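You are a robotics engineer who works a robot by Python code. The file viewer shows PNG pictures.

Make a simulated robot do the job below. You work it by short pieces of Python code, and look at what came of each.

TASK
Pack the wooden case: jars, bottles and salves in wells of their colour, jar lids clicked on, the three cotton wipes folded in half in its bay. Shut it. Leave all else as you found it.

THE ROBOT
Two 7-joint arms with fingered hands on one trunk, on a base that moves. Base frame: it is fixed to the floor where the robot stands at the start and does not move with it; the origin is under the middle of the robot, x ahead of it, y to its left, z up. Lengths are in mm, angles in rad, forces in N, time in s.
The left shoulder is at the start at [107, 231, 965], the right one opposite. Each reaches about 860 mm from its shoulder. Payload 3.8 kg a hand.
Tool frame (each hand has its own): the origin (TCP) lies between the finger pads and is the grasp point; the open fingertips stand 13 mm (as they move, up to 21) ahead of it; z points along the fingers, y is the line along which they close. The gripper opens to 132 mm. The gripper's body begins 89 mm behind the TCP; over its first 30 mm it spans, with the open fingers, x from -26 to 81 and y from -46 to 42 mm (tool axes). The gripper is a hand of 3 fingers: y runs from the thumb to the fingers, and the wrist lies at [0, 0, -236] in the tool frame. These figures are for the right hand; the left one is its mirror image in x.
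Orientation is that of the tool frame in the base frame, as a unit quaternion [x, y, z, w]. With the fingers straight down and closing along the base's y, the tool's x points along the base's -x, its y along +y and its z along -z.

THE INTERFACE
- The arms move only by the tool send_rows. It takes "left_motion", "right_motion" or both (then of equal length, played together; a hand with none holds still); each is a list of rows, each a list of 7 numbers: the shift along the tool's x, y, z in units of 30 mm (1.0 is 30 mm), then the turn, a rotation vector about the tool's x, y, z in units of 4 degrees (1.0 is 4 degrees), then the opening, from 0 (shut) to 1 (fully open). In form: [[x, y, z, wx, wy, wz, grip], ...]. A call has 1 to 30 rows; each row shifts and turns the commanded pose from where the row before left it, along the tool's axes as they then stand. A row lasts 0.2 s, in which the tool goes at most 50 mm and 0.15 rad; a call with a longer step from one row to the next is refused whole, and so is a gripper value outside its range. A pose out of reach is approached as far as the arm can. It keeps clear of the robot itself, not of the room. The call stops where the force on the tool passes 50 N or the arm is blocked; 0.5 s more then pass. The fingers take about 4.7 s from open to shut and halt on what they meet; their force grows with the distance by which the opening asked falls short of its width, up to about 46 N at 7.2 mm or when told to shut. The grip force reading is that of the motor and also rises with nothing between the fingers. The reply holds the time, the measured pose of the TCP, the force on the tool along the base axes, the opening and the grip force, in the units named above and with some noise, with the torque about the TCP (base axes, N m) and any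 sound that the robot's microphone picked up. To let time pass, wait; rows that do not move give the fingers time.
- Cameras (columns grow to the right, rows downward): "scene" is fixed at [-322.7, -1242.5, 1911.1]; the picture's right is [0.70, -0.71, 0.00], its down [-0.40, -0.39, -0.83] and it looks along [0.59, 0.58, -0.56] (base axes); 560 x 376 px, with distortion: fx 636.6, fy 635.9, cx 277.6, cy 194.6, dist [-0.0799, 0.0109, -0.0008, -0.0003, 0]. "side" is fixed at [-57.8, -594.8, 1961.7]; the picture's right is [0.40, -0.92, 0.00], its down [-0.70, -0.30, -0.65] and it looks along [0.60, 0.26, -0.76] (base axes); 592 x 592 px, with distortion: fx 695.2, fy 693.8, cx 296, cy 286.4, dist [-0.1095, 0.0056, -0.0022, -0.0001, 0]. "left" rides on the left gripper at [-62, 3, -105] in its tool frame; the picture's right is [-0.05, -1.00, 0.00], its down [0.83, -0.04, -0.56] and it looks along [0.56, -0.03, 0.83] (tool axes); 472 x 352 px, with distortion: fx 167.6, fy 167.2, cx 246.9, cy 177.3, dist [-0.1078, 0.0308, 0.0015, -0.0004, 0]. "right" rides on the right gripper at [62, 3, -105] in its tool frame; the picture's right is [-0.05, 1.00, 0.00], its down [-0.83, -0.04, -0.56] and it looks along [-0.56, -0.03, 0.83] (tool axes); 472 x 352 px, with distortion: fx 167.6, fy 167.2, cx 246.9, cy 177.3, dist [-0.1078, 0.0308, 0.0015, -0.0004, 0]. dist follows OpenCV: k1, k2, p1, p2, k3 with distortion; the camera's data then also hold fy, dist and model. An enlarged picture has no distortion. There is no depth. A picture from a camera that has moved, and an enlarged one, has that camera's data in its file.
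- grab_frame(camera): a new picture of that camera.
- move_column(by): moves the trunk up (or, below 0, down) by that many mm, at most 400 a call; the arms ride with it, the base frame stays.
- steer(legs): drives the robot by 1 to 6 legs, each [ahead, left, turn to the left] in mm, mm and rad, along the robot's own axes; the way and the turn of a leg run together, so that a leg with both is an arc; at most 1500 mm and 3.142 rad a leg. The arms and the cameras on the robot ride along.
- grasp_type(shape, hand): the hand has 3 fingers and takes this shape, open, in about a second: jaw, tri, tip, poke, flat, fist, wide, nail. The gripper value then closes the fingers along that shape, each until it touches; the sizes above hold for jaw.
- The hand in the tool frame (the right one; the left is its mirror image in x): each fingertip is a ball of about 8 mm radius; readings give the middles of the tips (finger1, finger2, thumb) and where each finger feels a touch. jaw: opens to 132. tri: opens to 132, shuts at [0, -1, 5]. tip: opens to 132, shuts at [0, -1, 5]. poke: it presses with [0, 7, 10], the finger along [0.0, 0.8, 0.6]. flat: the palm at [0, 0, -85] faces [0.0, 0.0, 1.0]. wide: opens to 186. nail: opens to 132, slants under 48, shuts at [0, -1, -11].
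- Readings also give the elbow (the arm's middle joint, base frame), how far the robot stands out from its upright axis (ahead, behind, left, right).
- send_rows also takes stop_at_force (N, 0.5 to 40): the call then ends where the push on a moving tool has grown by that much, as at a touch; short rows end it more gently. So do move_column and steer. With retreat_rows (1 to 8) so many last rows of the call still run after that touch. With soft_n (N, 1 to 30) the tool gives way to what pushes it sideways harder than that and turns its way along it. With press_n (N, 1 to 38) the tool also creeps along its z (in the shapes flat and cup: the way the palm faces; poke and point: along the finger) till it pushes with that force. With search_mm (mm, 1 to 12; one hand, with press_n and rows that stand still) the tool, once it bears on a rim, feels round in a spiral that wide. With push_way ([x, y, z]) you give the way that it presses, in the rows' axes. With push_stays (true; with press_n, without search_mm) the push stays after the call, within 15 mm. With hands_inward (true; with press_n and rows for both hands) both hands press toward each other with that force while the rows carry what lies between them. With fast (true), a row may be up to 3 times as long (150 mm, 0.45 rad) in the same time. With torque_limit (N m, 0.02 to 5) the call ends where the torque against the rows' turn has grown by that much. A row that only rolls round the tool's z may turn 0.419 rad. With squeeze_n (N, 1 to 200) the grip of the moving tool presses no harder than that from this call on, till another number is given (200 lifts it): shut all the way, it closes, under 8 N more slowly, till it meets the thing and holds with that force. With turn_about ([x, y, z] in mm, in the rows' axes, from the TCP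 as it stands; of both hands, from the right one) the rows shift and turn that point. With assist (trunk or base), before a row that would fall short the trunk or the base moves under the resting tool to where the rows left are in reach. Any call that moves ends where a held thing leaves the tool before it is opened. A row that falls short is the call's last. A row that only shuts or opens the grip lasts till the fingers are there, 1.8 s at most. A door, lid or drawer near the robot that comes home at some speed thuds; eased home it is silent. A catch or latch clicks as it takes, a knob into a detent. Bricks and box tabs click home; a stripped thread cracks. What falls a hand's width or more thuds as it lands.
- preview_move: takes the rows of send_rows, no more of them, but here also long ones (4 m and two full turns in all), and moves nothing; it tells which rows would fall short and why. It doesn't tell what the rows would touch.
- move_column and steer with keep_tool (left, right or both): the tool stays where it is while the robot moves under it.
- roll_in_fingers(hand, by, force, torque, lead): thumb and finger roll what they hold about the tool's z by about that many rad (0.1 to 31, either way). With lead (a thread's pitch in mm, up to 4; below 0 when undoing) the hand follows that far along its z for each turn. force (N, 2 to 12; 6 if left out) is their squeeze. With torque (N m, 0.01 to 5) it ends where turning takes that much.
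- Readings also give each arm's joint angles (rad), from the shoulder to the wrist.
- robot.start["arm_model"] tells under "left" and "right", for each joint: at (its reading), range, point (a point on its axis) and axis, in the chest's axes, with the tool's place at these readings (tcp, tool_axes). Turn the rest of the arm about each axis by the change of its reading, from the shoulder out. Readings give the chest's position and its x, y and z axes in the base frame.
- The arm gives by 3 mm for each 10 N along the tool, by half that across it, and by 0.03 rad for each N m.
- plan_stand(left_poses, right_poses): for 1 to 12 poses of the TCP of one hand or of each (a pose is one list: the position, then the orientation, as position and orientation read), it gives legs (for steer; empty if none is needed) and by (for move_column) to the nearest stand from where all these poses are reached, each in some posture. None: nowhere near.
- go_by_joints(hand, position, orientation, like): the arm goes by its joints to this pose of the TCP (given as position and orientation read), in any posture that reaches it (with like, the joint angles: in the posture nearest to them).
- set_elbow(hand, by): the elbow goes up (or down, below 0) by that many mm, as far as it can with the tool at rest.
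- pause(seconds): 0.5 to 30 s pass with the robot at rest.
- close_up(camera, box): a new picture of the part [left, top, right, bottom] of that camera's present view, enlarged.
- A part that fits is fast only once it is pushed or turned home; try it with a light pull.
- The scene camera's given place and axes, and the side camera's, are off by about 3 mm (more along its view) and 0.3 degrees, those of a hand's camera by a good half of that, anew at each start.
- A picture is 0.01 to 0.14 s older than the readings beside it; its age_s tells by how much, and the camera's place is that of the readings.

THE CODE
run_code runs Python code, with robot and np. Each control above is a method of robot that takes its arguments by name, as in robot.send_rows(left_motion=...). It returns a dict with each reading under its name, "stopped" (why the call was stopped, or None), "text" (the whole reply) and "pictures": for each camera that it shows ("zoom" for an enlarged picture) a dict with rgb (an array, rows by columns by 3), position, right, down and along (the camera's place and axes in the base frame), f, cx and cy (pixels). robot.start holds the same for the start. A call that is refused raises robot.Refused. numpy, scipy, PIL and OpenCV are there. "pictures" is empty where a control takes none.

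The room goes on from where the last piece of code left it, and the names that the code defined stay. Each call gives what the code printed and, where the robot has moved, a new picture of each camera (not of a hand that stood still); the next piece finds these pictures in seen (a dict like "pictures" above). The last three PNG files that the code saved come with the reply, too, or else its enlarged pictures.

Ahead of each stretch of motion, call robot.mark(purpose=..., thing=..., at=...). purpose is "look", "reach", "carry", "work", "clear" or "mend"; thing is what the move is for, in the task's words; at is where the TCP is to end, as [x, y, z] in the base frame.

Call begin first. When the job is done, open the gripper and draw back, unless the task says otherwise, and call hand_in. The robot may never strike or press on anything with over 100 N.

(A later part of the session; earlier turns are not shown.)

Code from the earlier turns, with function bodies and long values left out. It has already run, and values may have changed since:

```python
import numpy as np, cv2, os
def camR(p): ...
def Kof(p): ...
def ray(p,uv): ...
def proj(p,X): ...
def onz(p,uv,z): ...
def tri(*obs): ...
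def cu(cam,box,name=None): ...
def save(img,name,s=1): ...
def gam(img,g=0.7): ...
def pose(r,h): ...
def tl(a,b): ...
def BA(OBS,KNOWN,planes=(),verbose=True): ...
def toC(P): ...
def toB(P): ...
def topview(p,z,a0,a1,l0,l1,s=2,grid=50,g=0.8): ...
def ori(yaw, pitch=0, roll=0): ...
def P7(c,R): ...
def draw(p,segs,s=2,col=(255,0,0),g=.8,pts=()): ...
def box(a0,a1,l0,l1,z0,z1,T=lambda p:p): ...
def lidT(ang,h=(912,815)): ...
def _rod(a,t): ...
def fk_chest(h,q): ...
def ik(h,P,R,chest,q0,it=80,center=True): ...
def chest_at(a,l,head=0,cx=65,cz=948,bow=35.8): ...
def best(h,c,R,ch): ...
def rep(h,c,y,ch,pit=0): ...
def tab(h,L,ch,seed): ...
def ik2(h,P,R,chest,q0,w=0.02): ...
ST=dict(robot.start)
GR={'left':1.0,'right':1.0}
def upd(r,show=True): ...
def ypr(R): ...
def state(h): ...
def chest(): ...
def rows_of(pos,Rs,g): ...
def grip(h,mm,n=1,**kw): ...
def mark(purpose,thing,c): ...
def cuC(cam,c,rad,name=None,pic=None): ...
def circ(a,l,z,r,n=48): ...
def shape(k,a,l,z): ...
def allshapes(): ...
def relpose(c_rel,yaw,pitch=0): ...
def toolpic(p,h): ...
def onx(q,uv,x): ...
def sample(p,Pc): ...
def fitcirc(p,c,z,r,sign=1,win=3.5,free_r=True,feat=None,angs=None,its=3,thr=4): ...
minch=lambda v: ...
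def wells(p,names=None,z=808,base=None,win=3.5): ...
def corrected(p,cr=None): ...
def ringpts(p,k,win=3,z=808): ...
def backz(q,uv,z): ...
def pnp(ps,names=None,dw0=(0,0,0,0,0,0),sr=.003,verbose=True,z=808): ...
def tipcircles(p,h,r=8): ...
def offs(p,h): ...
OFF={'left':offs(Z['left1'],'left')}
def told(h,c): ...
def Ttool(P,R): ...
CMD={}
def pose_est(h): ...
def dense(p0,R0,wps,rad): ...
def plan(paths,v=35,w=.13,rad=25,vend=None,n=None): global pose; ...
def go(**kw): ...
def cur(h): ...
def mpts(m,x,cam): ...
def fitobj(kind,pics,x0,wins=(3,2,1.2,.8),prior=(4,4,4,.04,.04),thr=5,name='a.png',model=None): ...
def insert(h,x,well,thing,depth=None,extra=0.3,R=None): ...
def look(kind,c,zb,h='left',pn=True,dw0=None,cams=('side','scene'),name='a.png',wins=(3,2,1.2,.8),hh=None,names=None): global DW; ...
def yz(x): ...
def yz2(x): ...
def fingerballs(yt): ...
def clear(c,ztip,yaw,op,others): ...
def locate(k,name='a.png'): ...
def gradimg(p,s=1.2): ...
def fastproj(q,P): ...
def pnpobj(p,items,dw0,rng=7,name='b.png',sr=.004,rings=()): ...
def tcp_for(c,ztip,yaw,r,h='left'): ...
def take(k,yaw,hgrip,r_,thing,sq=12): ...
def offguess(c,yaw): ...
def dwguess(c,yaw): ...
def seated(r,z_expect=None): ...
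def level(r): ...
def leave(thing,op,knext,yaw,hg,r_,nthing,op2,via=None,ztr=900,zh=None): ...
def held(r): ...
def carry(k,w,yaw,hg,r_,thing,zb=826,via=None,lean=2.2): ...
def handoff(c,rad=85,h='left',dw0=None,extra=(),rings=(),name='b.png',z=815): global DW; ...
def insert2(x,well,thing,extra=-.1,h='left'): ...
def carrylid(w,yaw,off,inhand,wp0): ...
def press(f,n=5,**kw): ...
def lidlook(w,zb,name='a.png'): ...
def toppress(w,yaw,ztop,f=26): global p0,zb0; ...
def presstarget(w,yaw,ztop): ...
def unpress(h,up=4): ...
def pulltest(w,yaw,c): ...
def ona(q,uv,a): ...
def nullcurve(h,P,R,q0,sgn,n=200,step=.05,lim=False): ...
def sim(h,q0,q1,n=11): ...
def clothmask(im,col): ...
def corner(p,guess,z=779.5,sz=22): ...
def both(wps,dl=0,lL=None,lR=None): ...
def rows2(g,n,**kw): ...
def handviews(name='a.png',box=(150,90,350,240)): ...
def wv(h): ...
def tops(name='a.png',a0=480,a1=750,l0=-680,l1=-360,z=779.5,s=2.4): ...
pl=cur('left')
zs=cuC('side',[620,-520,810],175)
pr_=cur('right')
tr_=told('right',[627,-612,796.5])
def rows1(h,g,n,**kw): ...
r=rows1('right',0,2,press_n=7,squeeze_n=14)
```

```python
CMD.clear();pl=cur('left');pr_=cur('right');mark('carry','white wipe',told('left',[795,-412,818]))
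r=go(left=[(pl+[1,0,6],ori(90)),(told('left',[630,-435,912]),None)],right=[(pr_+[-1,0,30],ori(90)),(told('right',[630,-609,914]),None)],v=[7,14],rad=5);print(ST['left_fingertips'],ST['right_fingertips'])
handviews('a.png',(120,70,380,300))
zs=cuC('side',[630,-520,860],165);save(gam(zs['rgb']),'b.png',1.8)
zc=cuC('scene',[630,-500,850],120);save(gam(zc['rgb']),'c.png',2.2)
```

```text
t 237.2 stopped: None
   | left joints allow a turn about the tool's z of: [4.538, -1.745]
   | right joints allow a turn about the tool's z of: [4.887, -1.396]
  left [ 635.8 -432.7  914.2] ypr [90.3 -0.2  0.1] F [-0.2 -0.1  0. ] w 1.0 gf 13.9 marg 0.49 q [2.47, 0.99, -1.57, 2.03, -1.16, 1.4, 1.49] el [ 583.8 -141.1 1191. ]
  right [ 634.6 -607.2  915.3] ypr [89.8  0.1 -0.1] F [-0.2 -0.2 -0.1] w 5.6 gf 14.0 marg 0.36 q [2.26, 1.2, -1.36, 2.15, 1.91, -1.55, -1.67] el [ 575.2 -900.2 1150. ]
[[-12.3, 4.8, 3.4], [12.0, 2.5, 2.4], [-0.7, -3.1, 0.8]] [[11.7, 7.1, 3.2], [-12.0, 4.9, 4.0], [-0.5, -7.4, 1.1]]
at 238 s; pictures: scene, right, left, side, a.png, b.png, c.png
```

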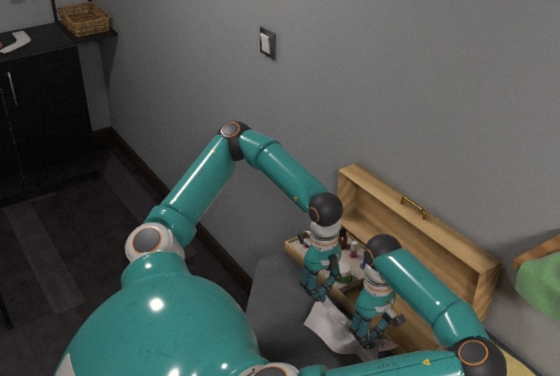

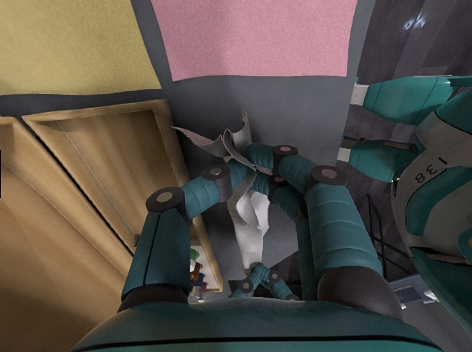

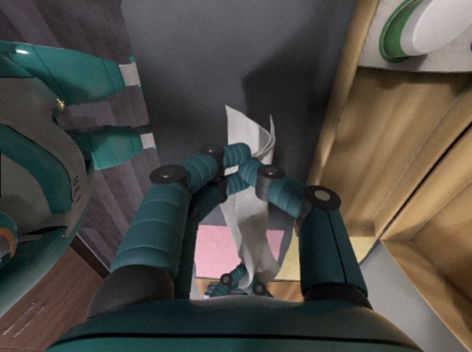

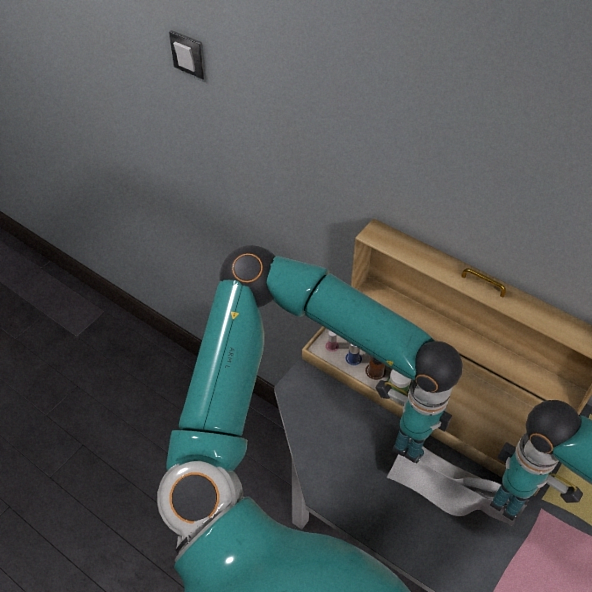

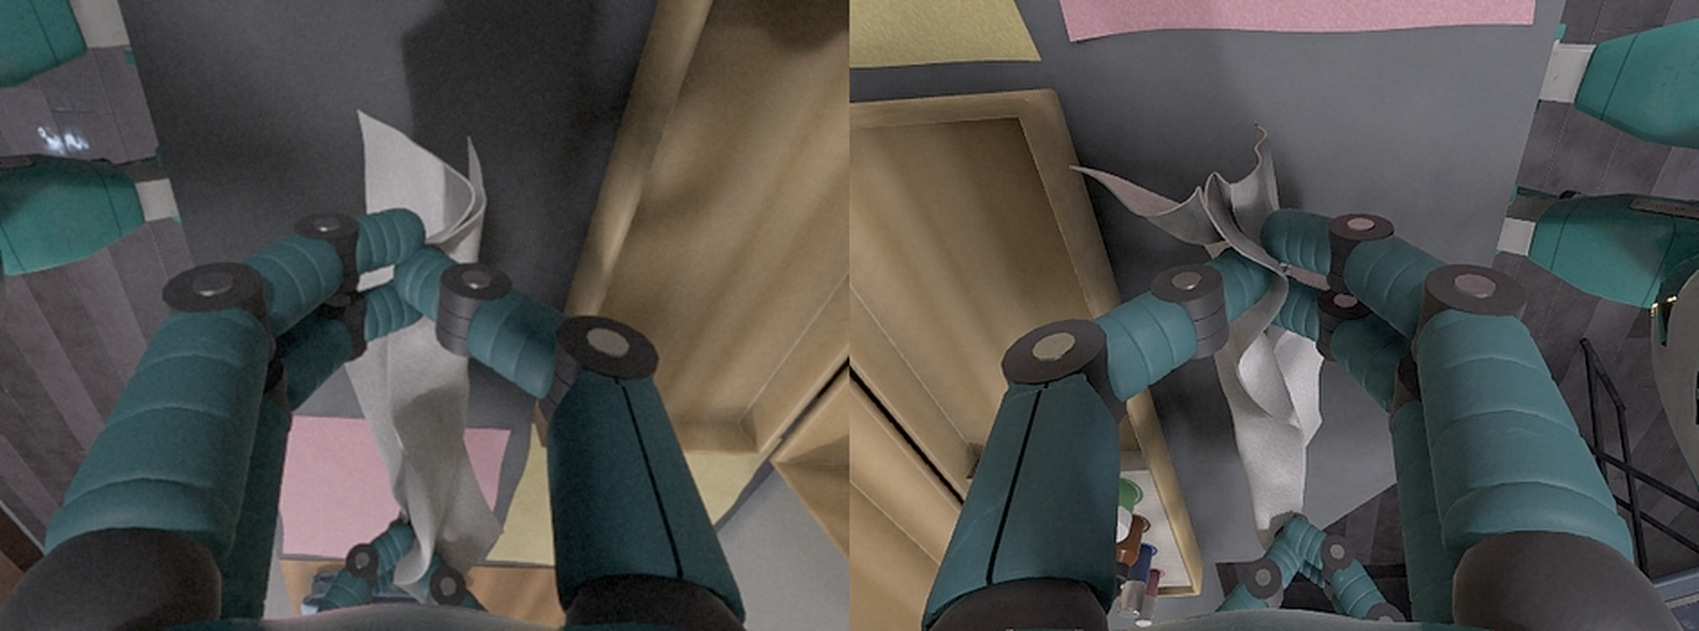

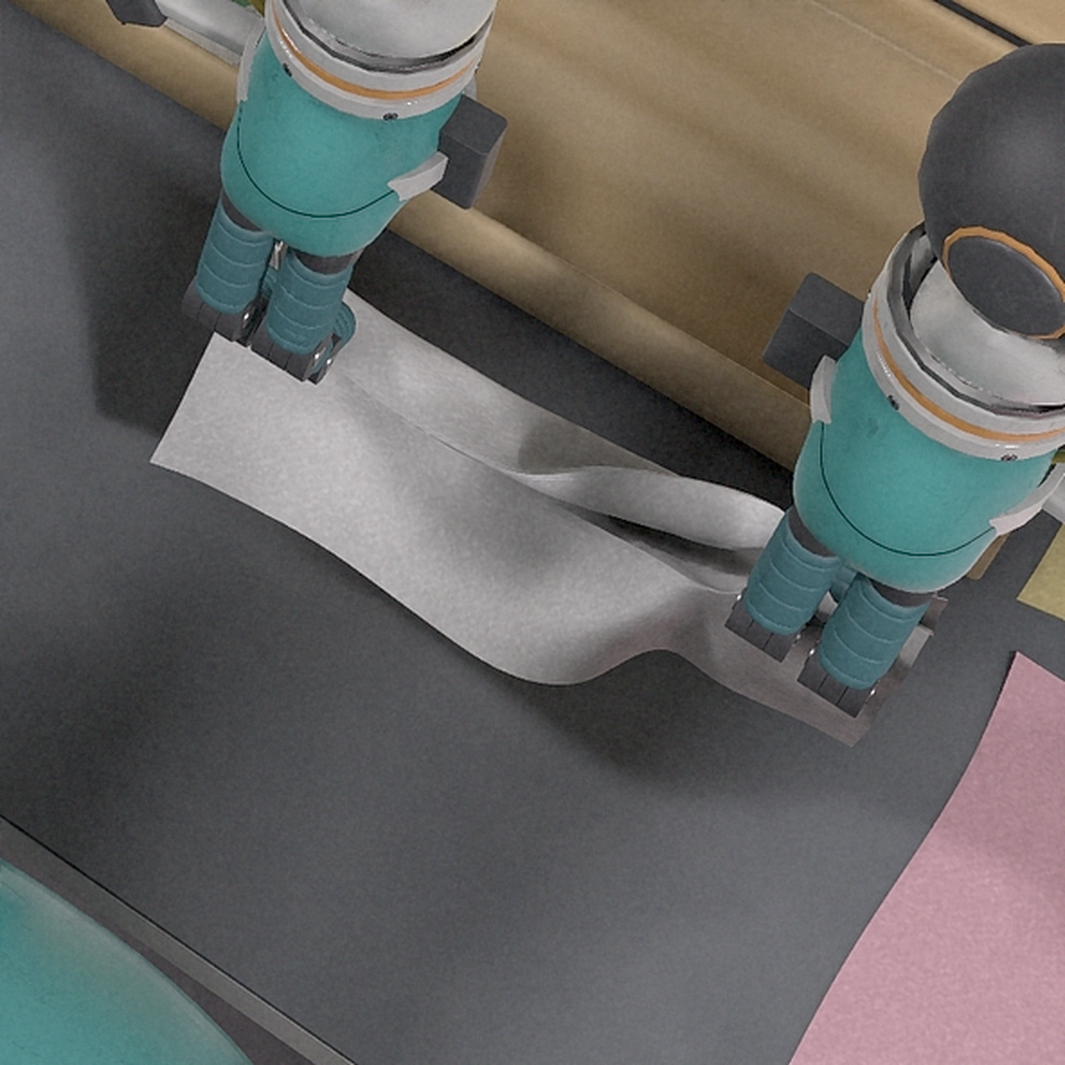

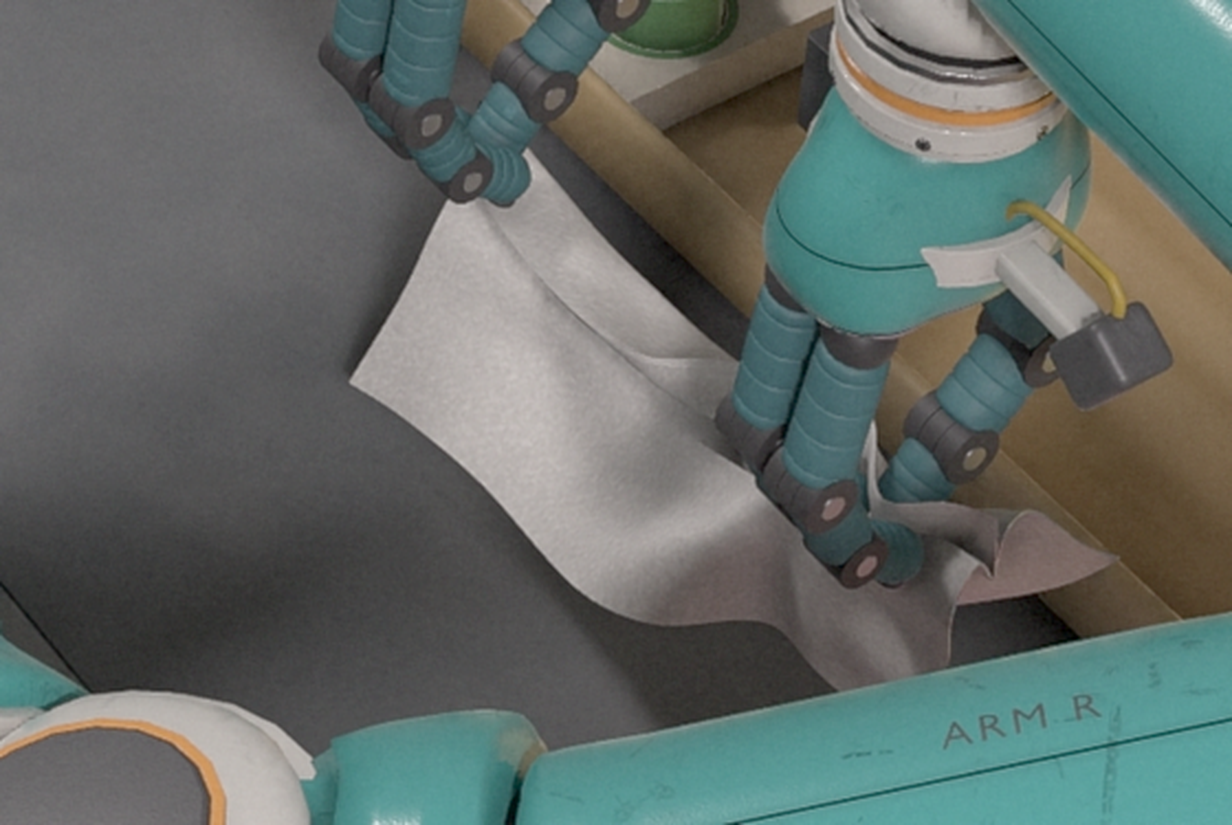

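```python
import inspect
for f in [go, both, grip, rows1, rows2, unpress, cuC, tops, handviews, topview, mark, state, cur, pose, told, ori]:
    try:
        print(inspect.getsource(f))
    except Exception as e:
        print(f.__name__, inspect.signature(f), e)
state()
```

```text
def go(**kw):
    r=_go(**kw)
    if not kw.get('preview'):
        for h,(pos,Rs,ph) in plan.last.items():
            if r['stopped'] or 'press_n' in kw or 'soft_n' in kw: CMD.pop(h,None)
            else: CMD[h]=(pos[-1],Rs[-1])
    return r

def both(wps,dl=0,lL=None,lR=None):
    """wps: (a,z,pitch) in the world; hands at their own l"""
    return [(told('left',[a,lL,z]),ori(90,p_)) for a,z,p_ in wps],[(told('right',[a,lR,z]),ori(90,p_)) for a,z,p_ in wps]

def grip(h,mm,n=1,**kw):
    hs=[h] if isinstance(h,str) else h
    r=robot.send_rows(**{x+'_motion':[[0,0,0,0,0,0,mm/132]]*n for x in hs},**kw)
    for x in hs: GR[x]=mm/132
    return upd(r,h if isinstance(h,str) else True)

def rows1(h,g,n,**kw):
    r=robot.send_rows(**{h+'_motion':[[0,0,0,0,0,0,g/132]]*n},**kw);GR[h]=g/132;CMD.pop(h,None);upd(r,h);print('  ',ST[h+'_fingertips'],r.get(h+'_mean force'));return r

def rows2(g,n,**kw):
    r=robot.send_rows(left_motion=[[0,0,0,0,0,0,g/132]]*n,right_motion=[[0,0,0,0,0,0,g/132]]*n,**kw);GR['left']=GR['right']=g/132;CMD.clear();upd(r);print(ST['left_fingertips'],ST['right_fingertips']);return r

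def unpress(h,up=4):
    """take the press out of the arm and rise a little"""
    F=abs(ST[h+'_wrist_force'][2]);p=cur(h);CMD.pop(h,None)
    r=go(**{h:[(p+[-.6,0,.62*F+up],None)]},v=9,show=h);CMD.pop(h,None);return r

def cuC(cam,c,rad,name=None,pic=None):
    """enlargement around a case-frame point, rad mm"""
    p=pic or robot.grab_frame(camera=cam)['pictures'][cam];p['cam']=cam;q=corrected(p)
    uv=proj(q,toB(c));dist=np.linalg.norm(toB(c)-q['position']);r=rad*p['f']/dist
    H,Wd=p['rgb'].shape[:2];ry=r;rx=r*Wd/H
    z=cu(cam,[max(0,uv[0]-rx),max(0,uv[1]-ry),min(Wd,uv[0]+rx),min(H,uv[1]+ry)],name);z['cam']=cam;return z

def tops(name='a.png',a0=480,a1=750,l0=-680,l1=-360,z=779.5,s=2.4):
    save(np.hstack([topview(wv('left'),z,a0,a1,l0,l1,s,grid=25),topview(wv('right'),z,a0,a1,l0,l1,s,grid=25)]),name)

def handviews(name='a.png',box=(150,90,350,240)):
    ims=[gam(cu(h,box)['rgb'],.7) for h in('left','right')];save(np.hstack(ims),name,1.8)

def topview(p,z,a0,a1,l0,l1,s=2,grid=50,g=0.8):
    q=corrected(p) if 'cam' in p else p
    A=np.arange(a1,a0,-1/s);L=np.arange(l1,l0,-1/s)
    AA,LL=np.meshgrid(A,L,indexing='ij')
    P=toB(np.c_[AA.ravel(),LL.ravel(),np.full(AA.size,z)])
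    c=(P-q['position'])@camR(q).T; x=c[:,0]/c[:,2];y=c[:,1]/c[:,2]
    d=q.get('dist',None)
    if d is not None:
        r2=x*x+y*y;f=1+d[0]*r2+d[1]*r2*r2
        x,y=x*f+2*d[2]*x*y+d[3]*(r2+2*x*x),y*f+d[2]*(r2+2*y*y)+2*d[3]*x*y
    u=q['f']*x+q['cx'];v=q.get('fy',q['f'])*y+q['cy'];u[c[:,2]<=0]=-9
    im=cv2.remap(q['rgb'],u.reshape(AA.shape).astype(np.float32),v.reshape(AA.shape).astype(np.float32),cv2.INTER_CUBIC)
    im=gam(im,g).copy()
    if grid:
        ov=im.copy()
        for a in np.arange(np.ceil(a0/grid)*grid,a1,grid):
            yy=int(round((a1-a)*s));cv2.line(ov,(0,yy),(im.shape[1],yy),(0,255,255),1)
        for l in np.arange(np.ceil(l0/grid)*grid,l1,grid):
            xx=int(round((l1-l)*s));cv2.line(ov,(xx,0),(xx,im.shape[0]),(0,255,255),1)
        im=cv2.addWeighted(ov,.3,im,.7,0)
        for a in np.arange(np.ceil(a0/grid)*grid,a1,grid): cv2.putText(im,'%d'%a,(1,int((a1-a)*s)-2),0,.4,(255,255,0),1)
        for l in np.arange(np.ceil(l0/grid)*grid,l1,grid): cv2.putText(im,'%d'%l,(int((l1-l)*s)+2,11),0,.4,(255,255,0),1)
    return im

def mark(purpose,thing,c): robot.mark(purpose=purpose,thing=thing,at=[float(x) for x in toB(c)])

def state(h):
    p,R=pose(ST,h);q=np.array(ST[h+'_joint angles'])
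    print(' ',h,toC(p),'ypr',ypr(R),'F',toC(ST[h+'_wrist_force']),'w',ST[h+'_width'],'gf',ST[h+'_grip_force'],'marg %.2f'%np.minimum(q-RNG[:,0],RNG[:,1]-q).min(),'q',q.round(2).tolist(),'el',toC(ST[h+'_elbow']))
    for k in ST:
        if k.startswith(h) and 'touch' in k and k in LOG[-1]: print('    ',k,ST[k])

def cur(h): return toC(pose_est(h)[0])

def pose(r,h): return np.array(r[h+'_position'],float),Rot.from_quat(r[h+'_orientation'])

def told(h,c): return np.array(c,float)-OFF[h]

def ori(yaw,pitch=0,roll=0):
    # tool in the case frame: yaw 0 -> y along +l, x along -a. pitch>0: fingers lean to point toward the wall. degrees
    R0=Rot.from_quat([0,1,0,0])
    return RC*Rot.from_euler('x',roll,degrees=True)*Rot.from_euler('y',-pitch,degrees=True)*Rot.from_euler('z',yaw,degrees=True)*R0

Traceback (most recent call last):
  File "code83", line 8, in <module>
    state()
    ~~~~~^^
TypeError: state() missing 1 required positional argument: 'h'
at 238 s; pictures: none, as the robot has not moved
```

```python
state('left');state('right')
z1=cuC('scene',[700,-560,850],260)
z2=cuC('side',[720,-600,850],300)
save(gam(z1['rgb'],.8),'a.png',1.8);save(gam(z2['rgb'],.8),'b.png',1.6)
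handviews('c.png',(100,40,400,300))
```

```text
  left [ 635.8 -432.7  914.2] ypr [90.3 -0.2  0.1] F [-0.2 -0.1  0. ] w 1.0 gf 13.9 marg 0.49 q [2.47, 0.99, -1.57, 2.03, -1.16, 1.4, 1.49] el [ 583.8 -141.1 1191. ]
  right [ 634.6 -607.2  915.3] ypr [89.8  0.1 -0.1] F [-0.2 -0.2 -0.1] w 5.6 gf 14.0 marg 0.36 q [2.26, 1.2, -1.36, 2.15, 1.91, -1.55, -1.67] el [ 575.2 -900.2 1150. ]
at 238 s; pictures: a.png, b.png, c.png
```

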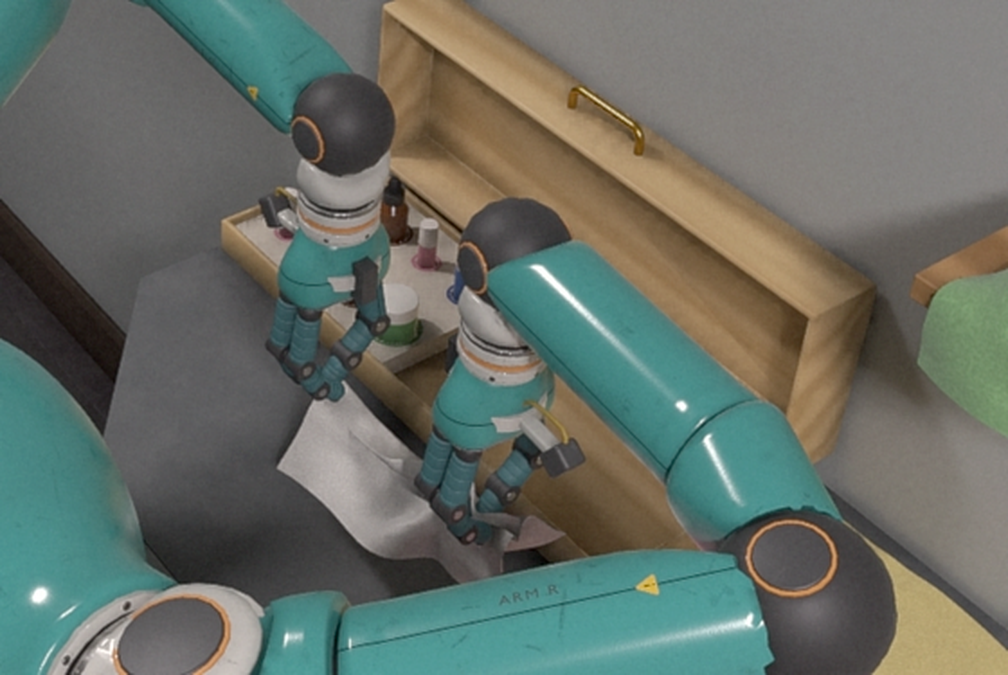

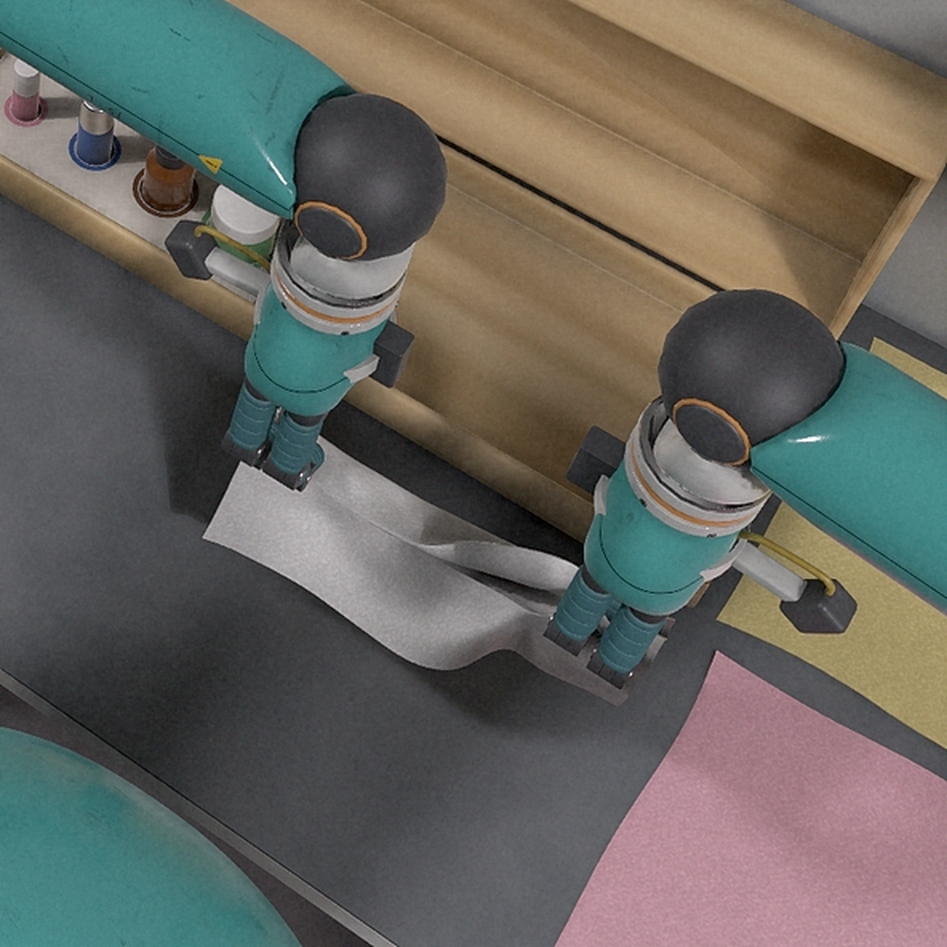

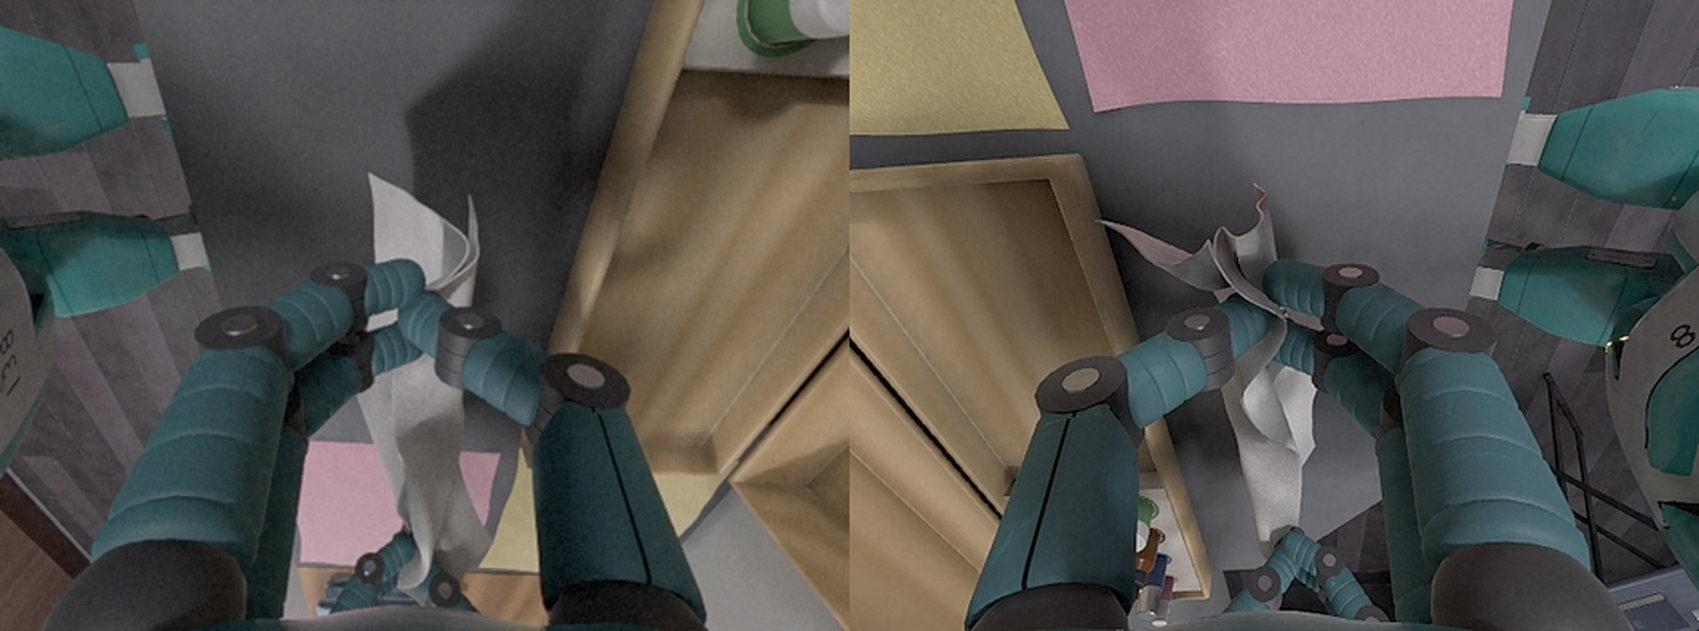

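```python
zr=cu('right',[165,80,305,185]);zr['cam']='right'
zs=cuC('scene',[640,-590,870],95)
zd=cuC('side',[635,-545,870],140)
save(gam(zr['rgb'],.65),'a.png',2.2);save(gam(zs['rgb'],.7),'b.png',1.8);save(gam(zd['rgb'],.7),'c.png',1.7)
print(zr['rgb'].shape,zs['rgb'].shape,zd['rgb'].shape)
```

```text
(351, 472, 3) (375, 560, 3) (592, 592, 3)
at 238 s; pictures: a.png, b.png, c.png
```

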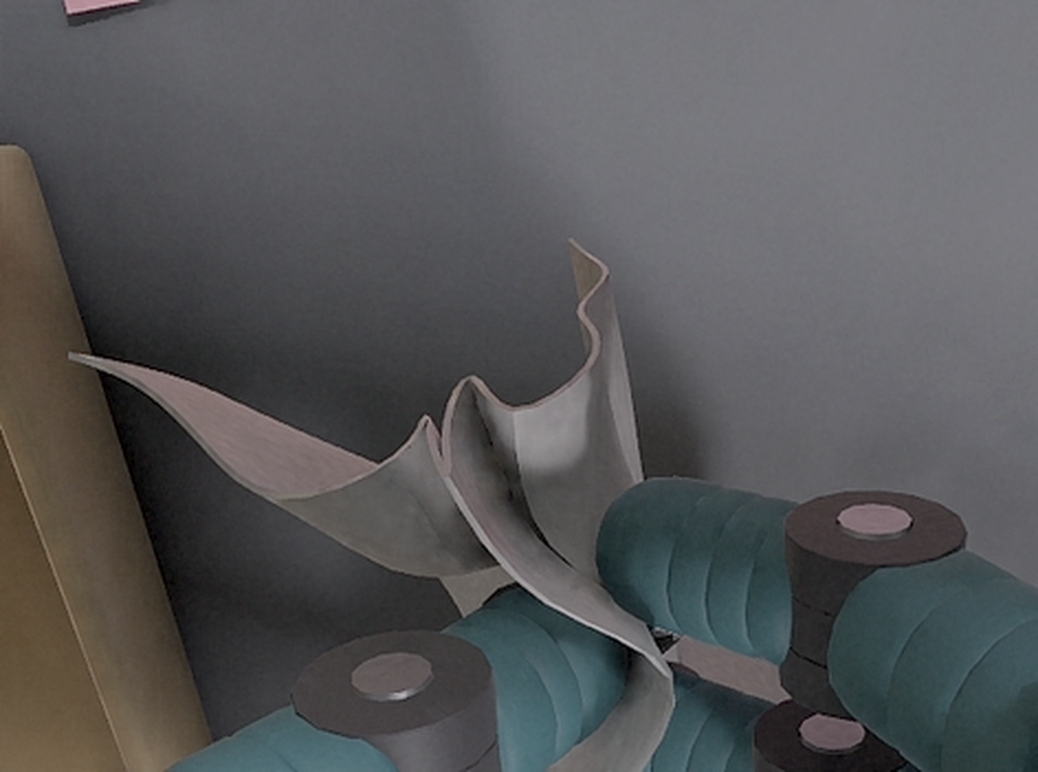

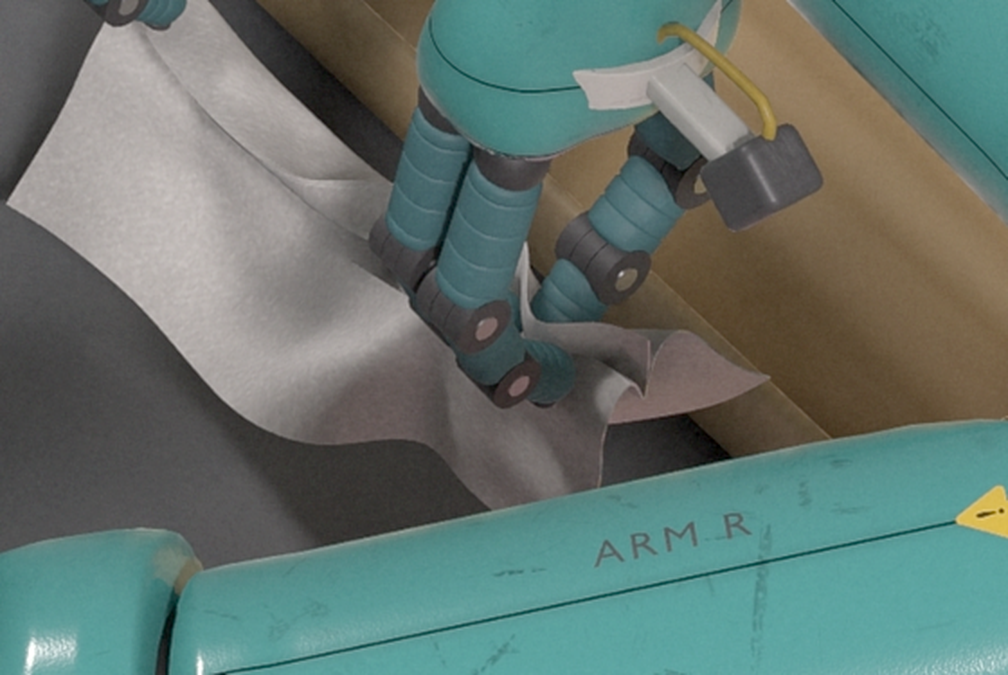

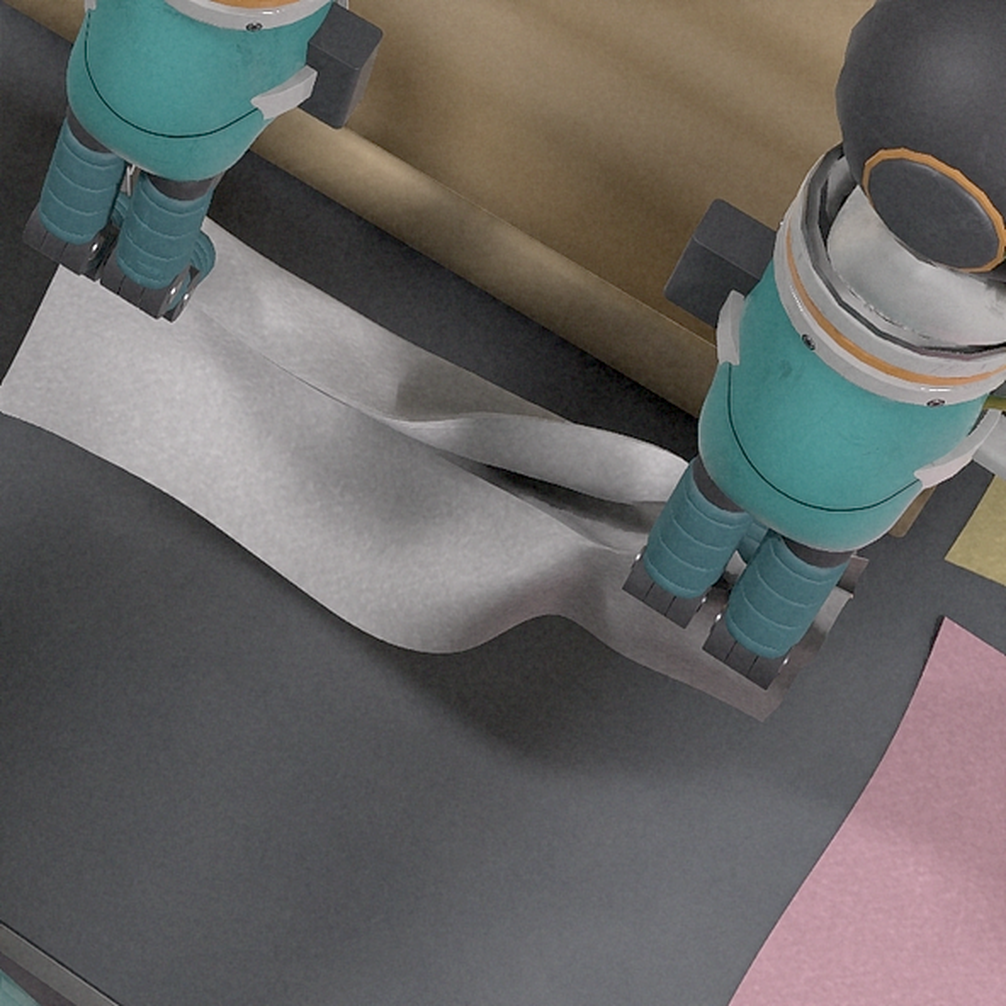

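```python
zf=cu('right',[100,40,400,300]);zf['cam']='right';save(gam(zf['rgb'],.7),'a.png',2.2);print(zf['rgb'].shape)
zr['dw']=np.r_[OFF['right'],0,0,0]
qs=corrected(zs);qr=corrected(zr)
p,R=pose(ST,'right');pw=p+toB(OFF['right'])
for nm,u1,u2 in [('distal',(517,383),(875,520)),('thumb joint',(626,279),(391,677)),('back corner',(768,377),(70,356))]:
    X,e=tri((qs,np.array(u1)/1.8),(qr,np.array(u2)/2.2));print(nm,toC(X),R.inv().apply(X-pw).round(1),e.round(1))
print(OFF, ST['right_fingertips'], ST['left_fingertips'])
```

```text
(351, 472, 3)
distal [ 607.7 -628.3  926.2] [ 19.2  23.6 -12.9] [0. 0.]
thumb joint [ 649.  -621.4  935.6] [ 12.2 -17.7 -22.3] [0.7 0.7]
back corner [ 693.6 -634.7  883.1] [ 25.2 -62.4  30.4] [1.1 1.1]
{'left': array([-5.5, -2. , -2.2]), 'right': array([-3.3, -2. , -2. ])} [[11.7, 7.1, 3.2], [-12.0, 4.9, 4.0], [-0.5, -7.4, 1.1]] [[-12.3, 4.8, 3.4], [12.0, 2.5, 2.4], [-0.7, -3.1, 0.8]]
at 238 s; pictures: a.png
```

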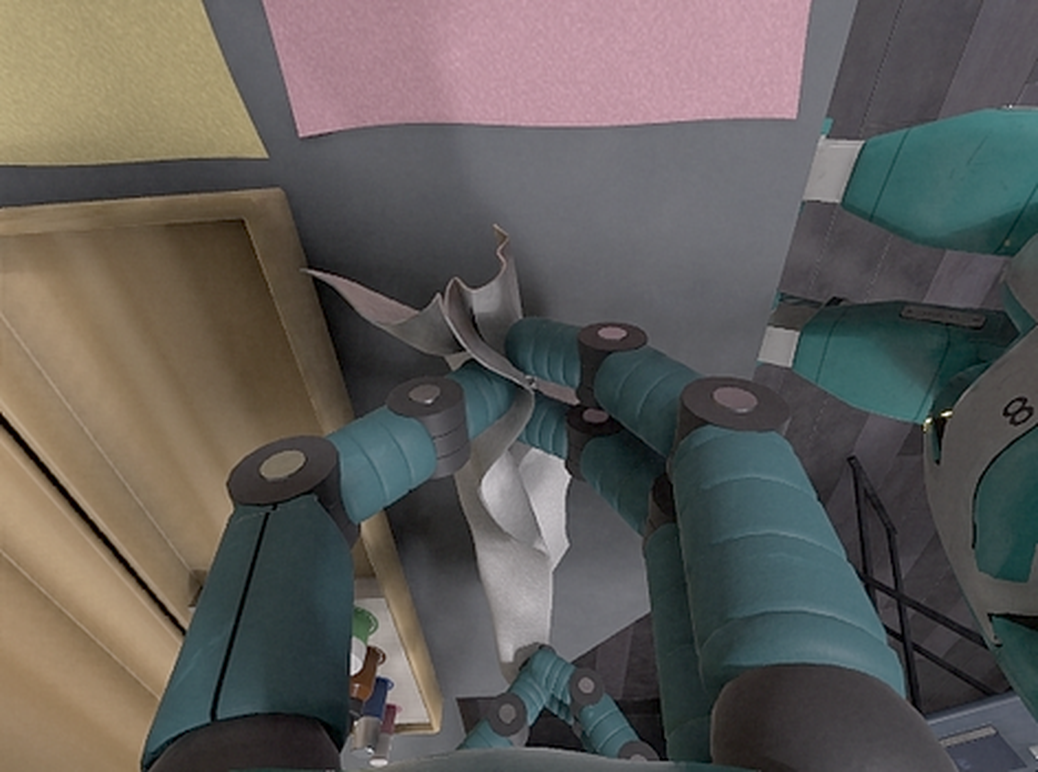

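```python
OFF['left']=np.array([-5.5,-3.,-4.]);OFF['right']=np.array([-3.3,-2.,-3.])
wps=[(760,932,22),(893,893,30),(850,856,30),(796,817,28)]
L,R_=both(wps,lL=-415,lR=-594)
go(left=L,right=R_,v=[28,26,14,12],rad=20,preview=True)
mark('carry','white cotton wipe',[796,-505,817])
r=go(left=L,right=R_,v=[28,26,14,12],rad=20,stop_at_force=None) if False else go(left=L,right=R_,v=[28,26,14,12],rad=20)
z2=cuC('side',[820,-500,800],190);save(gam(z2['rgb'],.8),'b.png',1.6)
handviews('c.png',(100,40,400,300))
```

```text
22 rows; every row is in reach
left fingertips at the last pose, as now bent (base frame): [[692.0, -565.0, 816.0], [689.0, -589.0, 817.0], [696.0, -578.0, 822.0]]
right fingertips at the last pose, as now bent (base frame): [[644.0, -763.0, 813.0], [651.0, -740.0, 813.0], [658.0, -754.0, 821.0]]
t 242.5 stopped: None
   | left joints allow a turn about the tool's z of: [4.712, -1.571]
   | right joints allow a turn about the tool's z of: [5.236, -1.396]
  left [ 801.7 -412.   821.1] ypr [89.9 28.3 -0.1] F [ 0.3 -0.2 -0.3] w 1.0 gf 14.2 marg 0.60 q [2.3, 0.93, -1.79, 1.92, -1.92, 1.13, 1.6] el [ 606.5 -146.2 1138. ]
  right [ 798.9 -592.2  818.9] ypr [90.1 27.8 -0.1] F [ 0.3 -0.7 -0.7] w 5.6 gf 13.9 marg 0.53 q [2.08, 1.05, -1.53, 1.98, 1.15, -1.29, -1.63] el [ 606.9 -872.5 1091.2]
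at 243 s; pictures: scene, right, left, side, b.png, c.png
```

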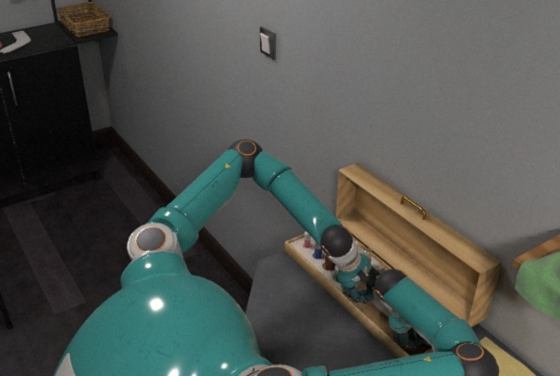

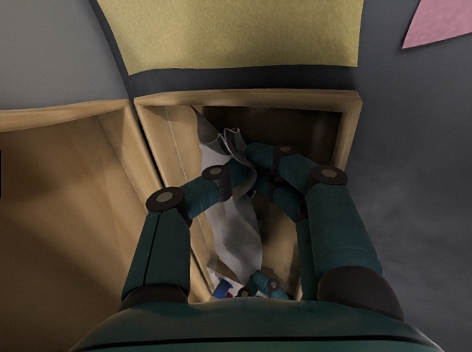

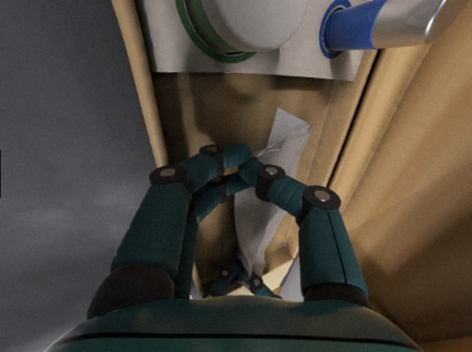

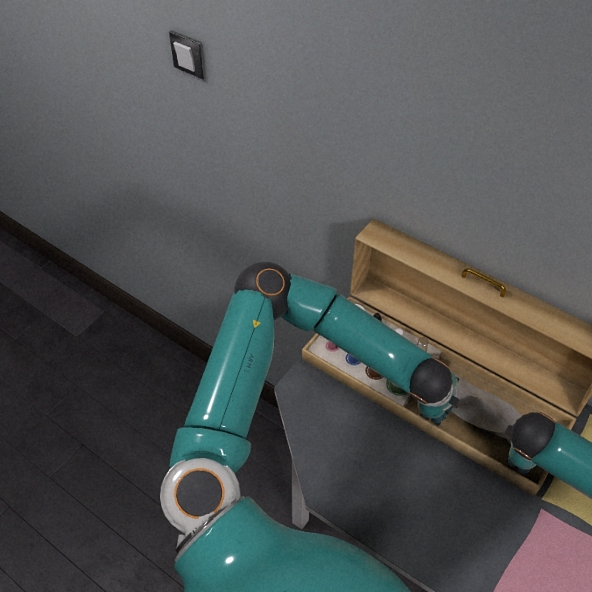

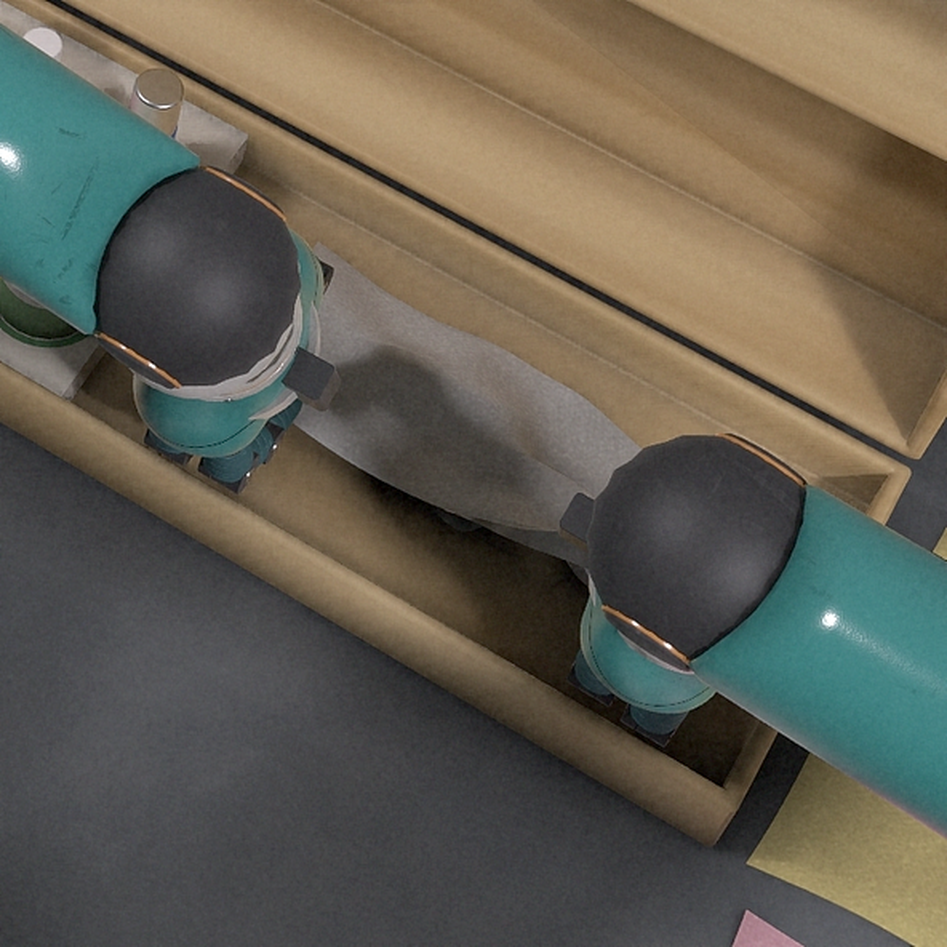

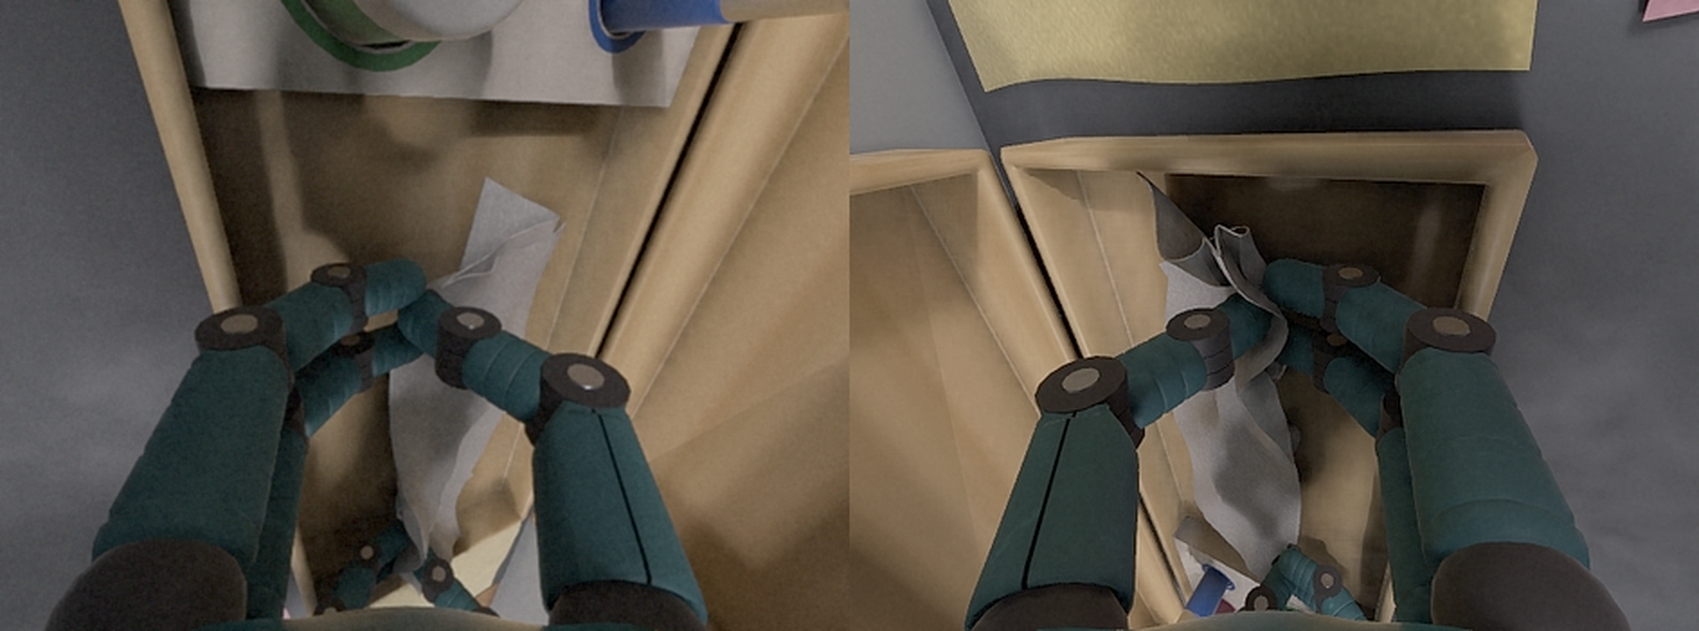

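```python
z2=cuC('side',[820,-520,800],110);save(gam(z2['rgb'],.55),'b.png',1.6)
zl=cu('left',[200,90,340,300]);zr=cu('right',[170,90,310,310])
print(zl['rgb'].shape,zr['rgb'].shape)
save(np.hstack([gam(zl['rgb'],.5),gam(zr['rgb'],.5)]),'c.png',3)
tops('a.png',730,930,-660,-350,787.5,2.4)
```

```text
(351, 472, 3) (351, 472, 3)
at 243 s; pictures: b.png, a.png
```

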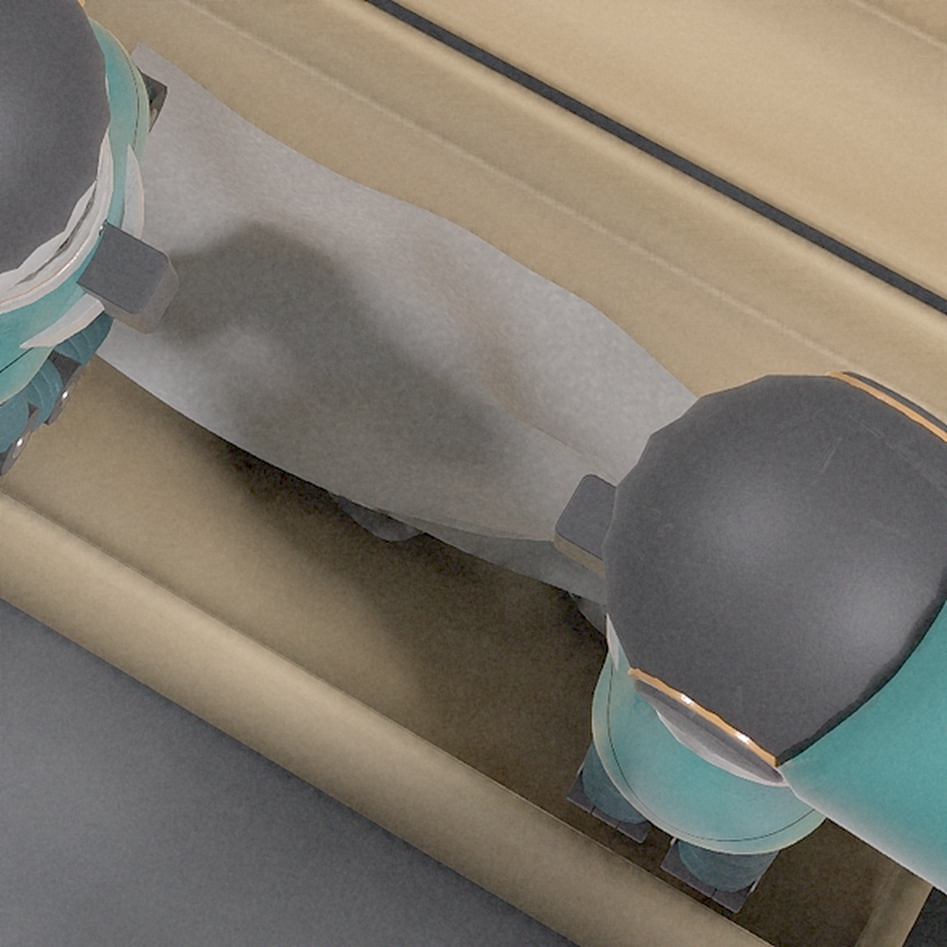

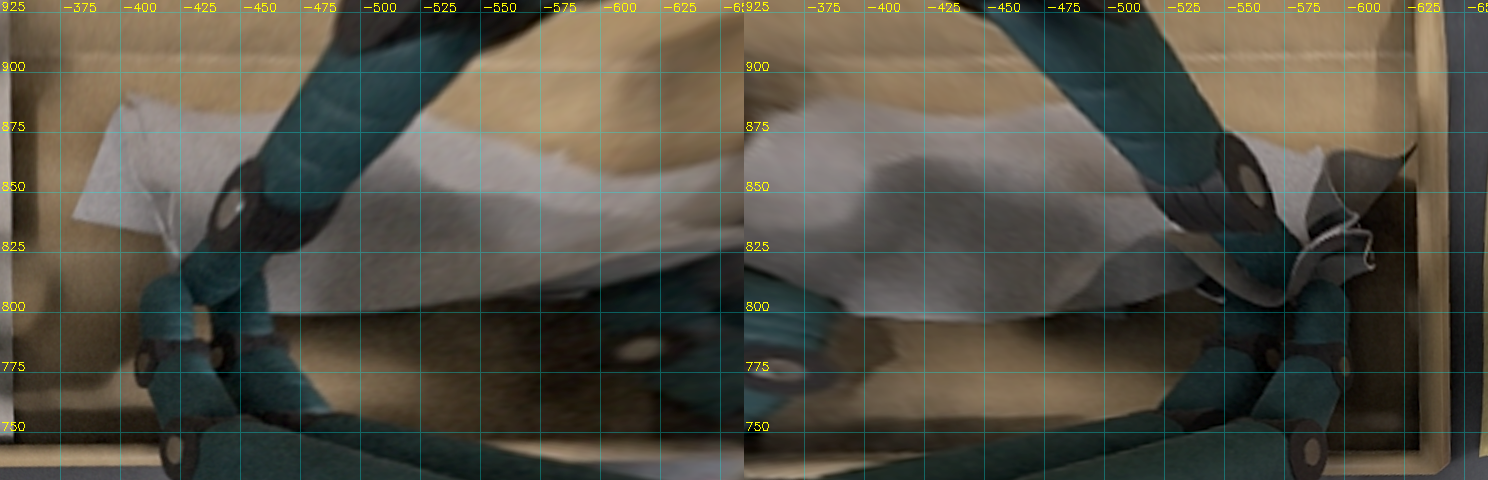

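```python
OFF['left']=np.array([-5.5,-2.5,-3.]);OFF['right']=np.array([-3.3,-2.,-2.5])
wps=[(775,880,20),(690,905,5),(590,895,0),(612,845,0),(660,822,0),(700,822,0)]
L,R_=both(wps,lL=-414,lR=-594)
go(left=L,right=R_,v=[22,28,28,18,16,16],rad=20,preview=True)
```

```text
21 rows; every row is in reach
left fingertips at the last pose, as now bent (base frame): [[597.0, -543.0, 822.0], [594.0, -567.0, 822.0], [602.0, -556.0, 824.0]]
right fingertips at the last pose, as now bent (base frame): [[548.0, -741.0, 821.0], [555.0, -718.0, 820.0], [564.0, -733.0, 823.0]]
at 243 s; pictures: scene, side
```

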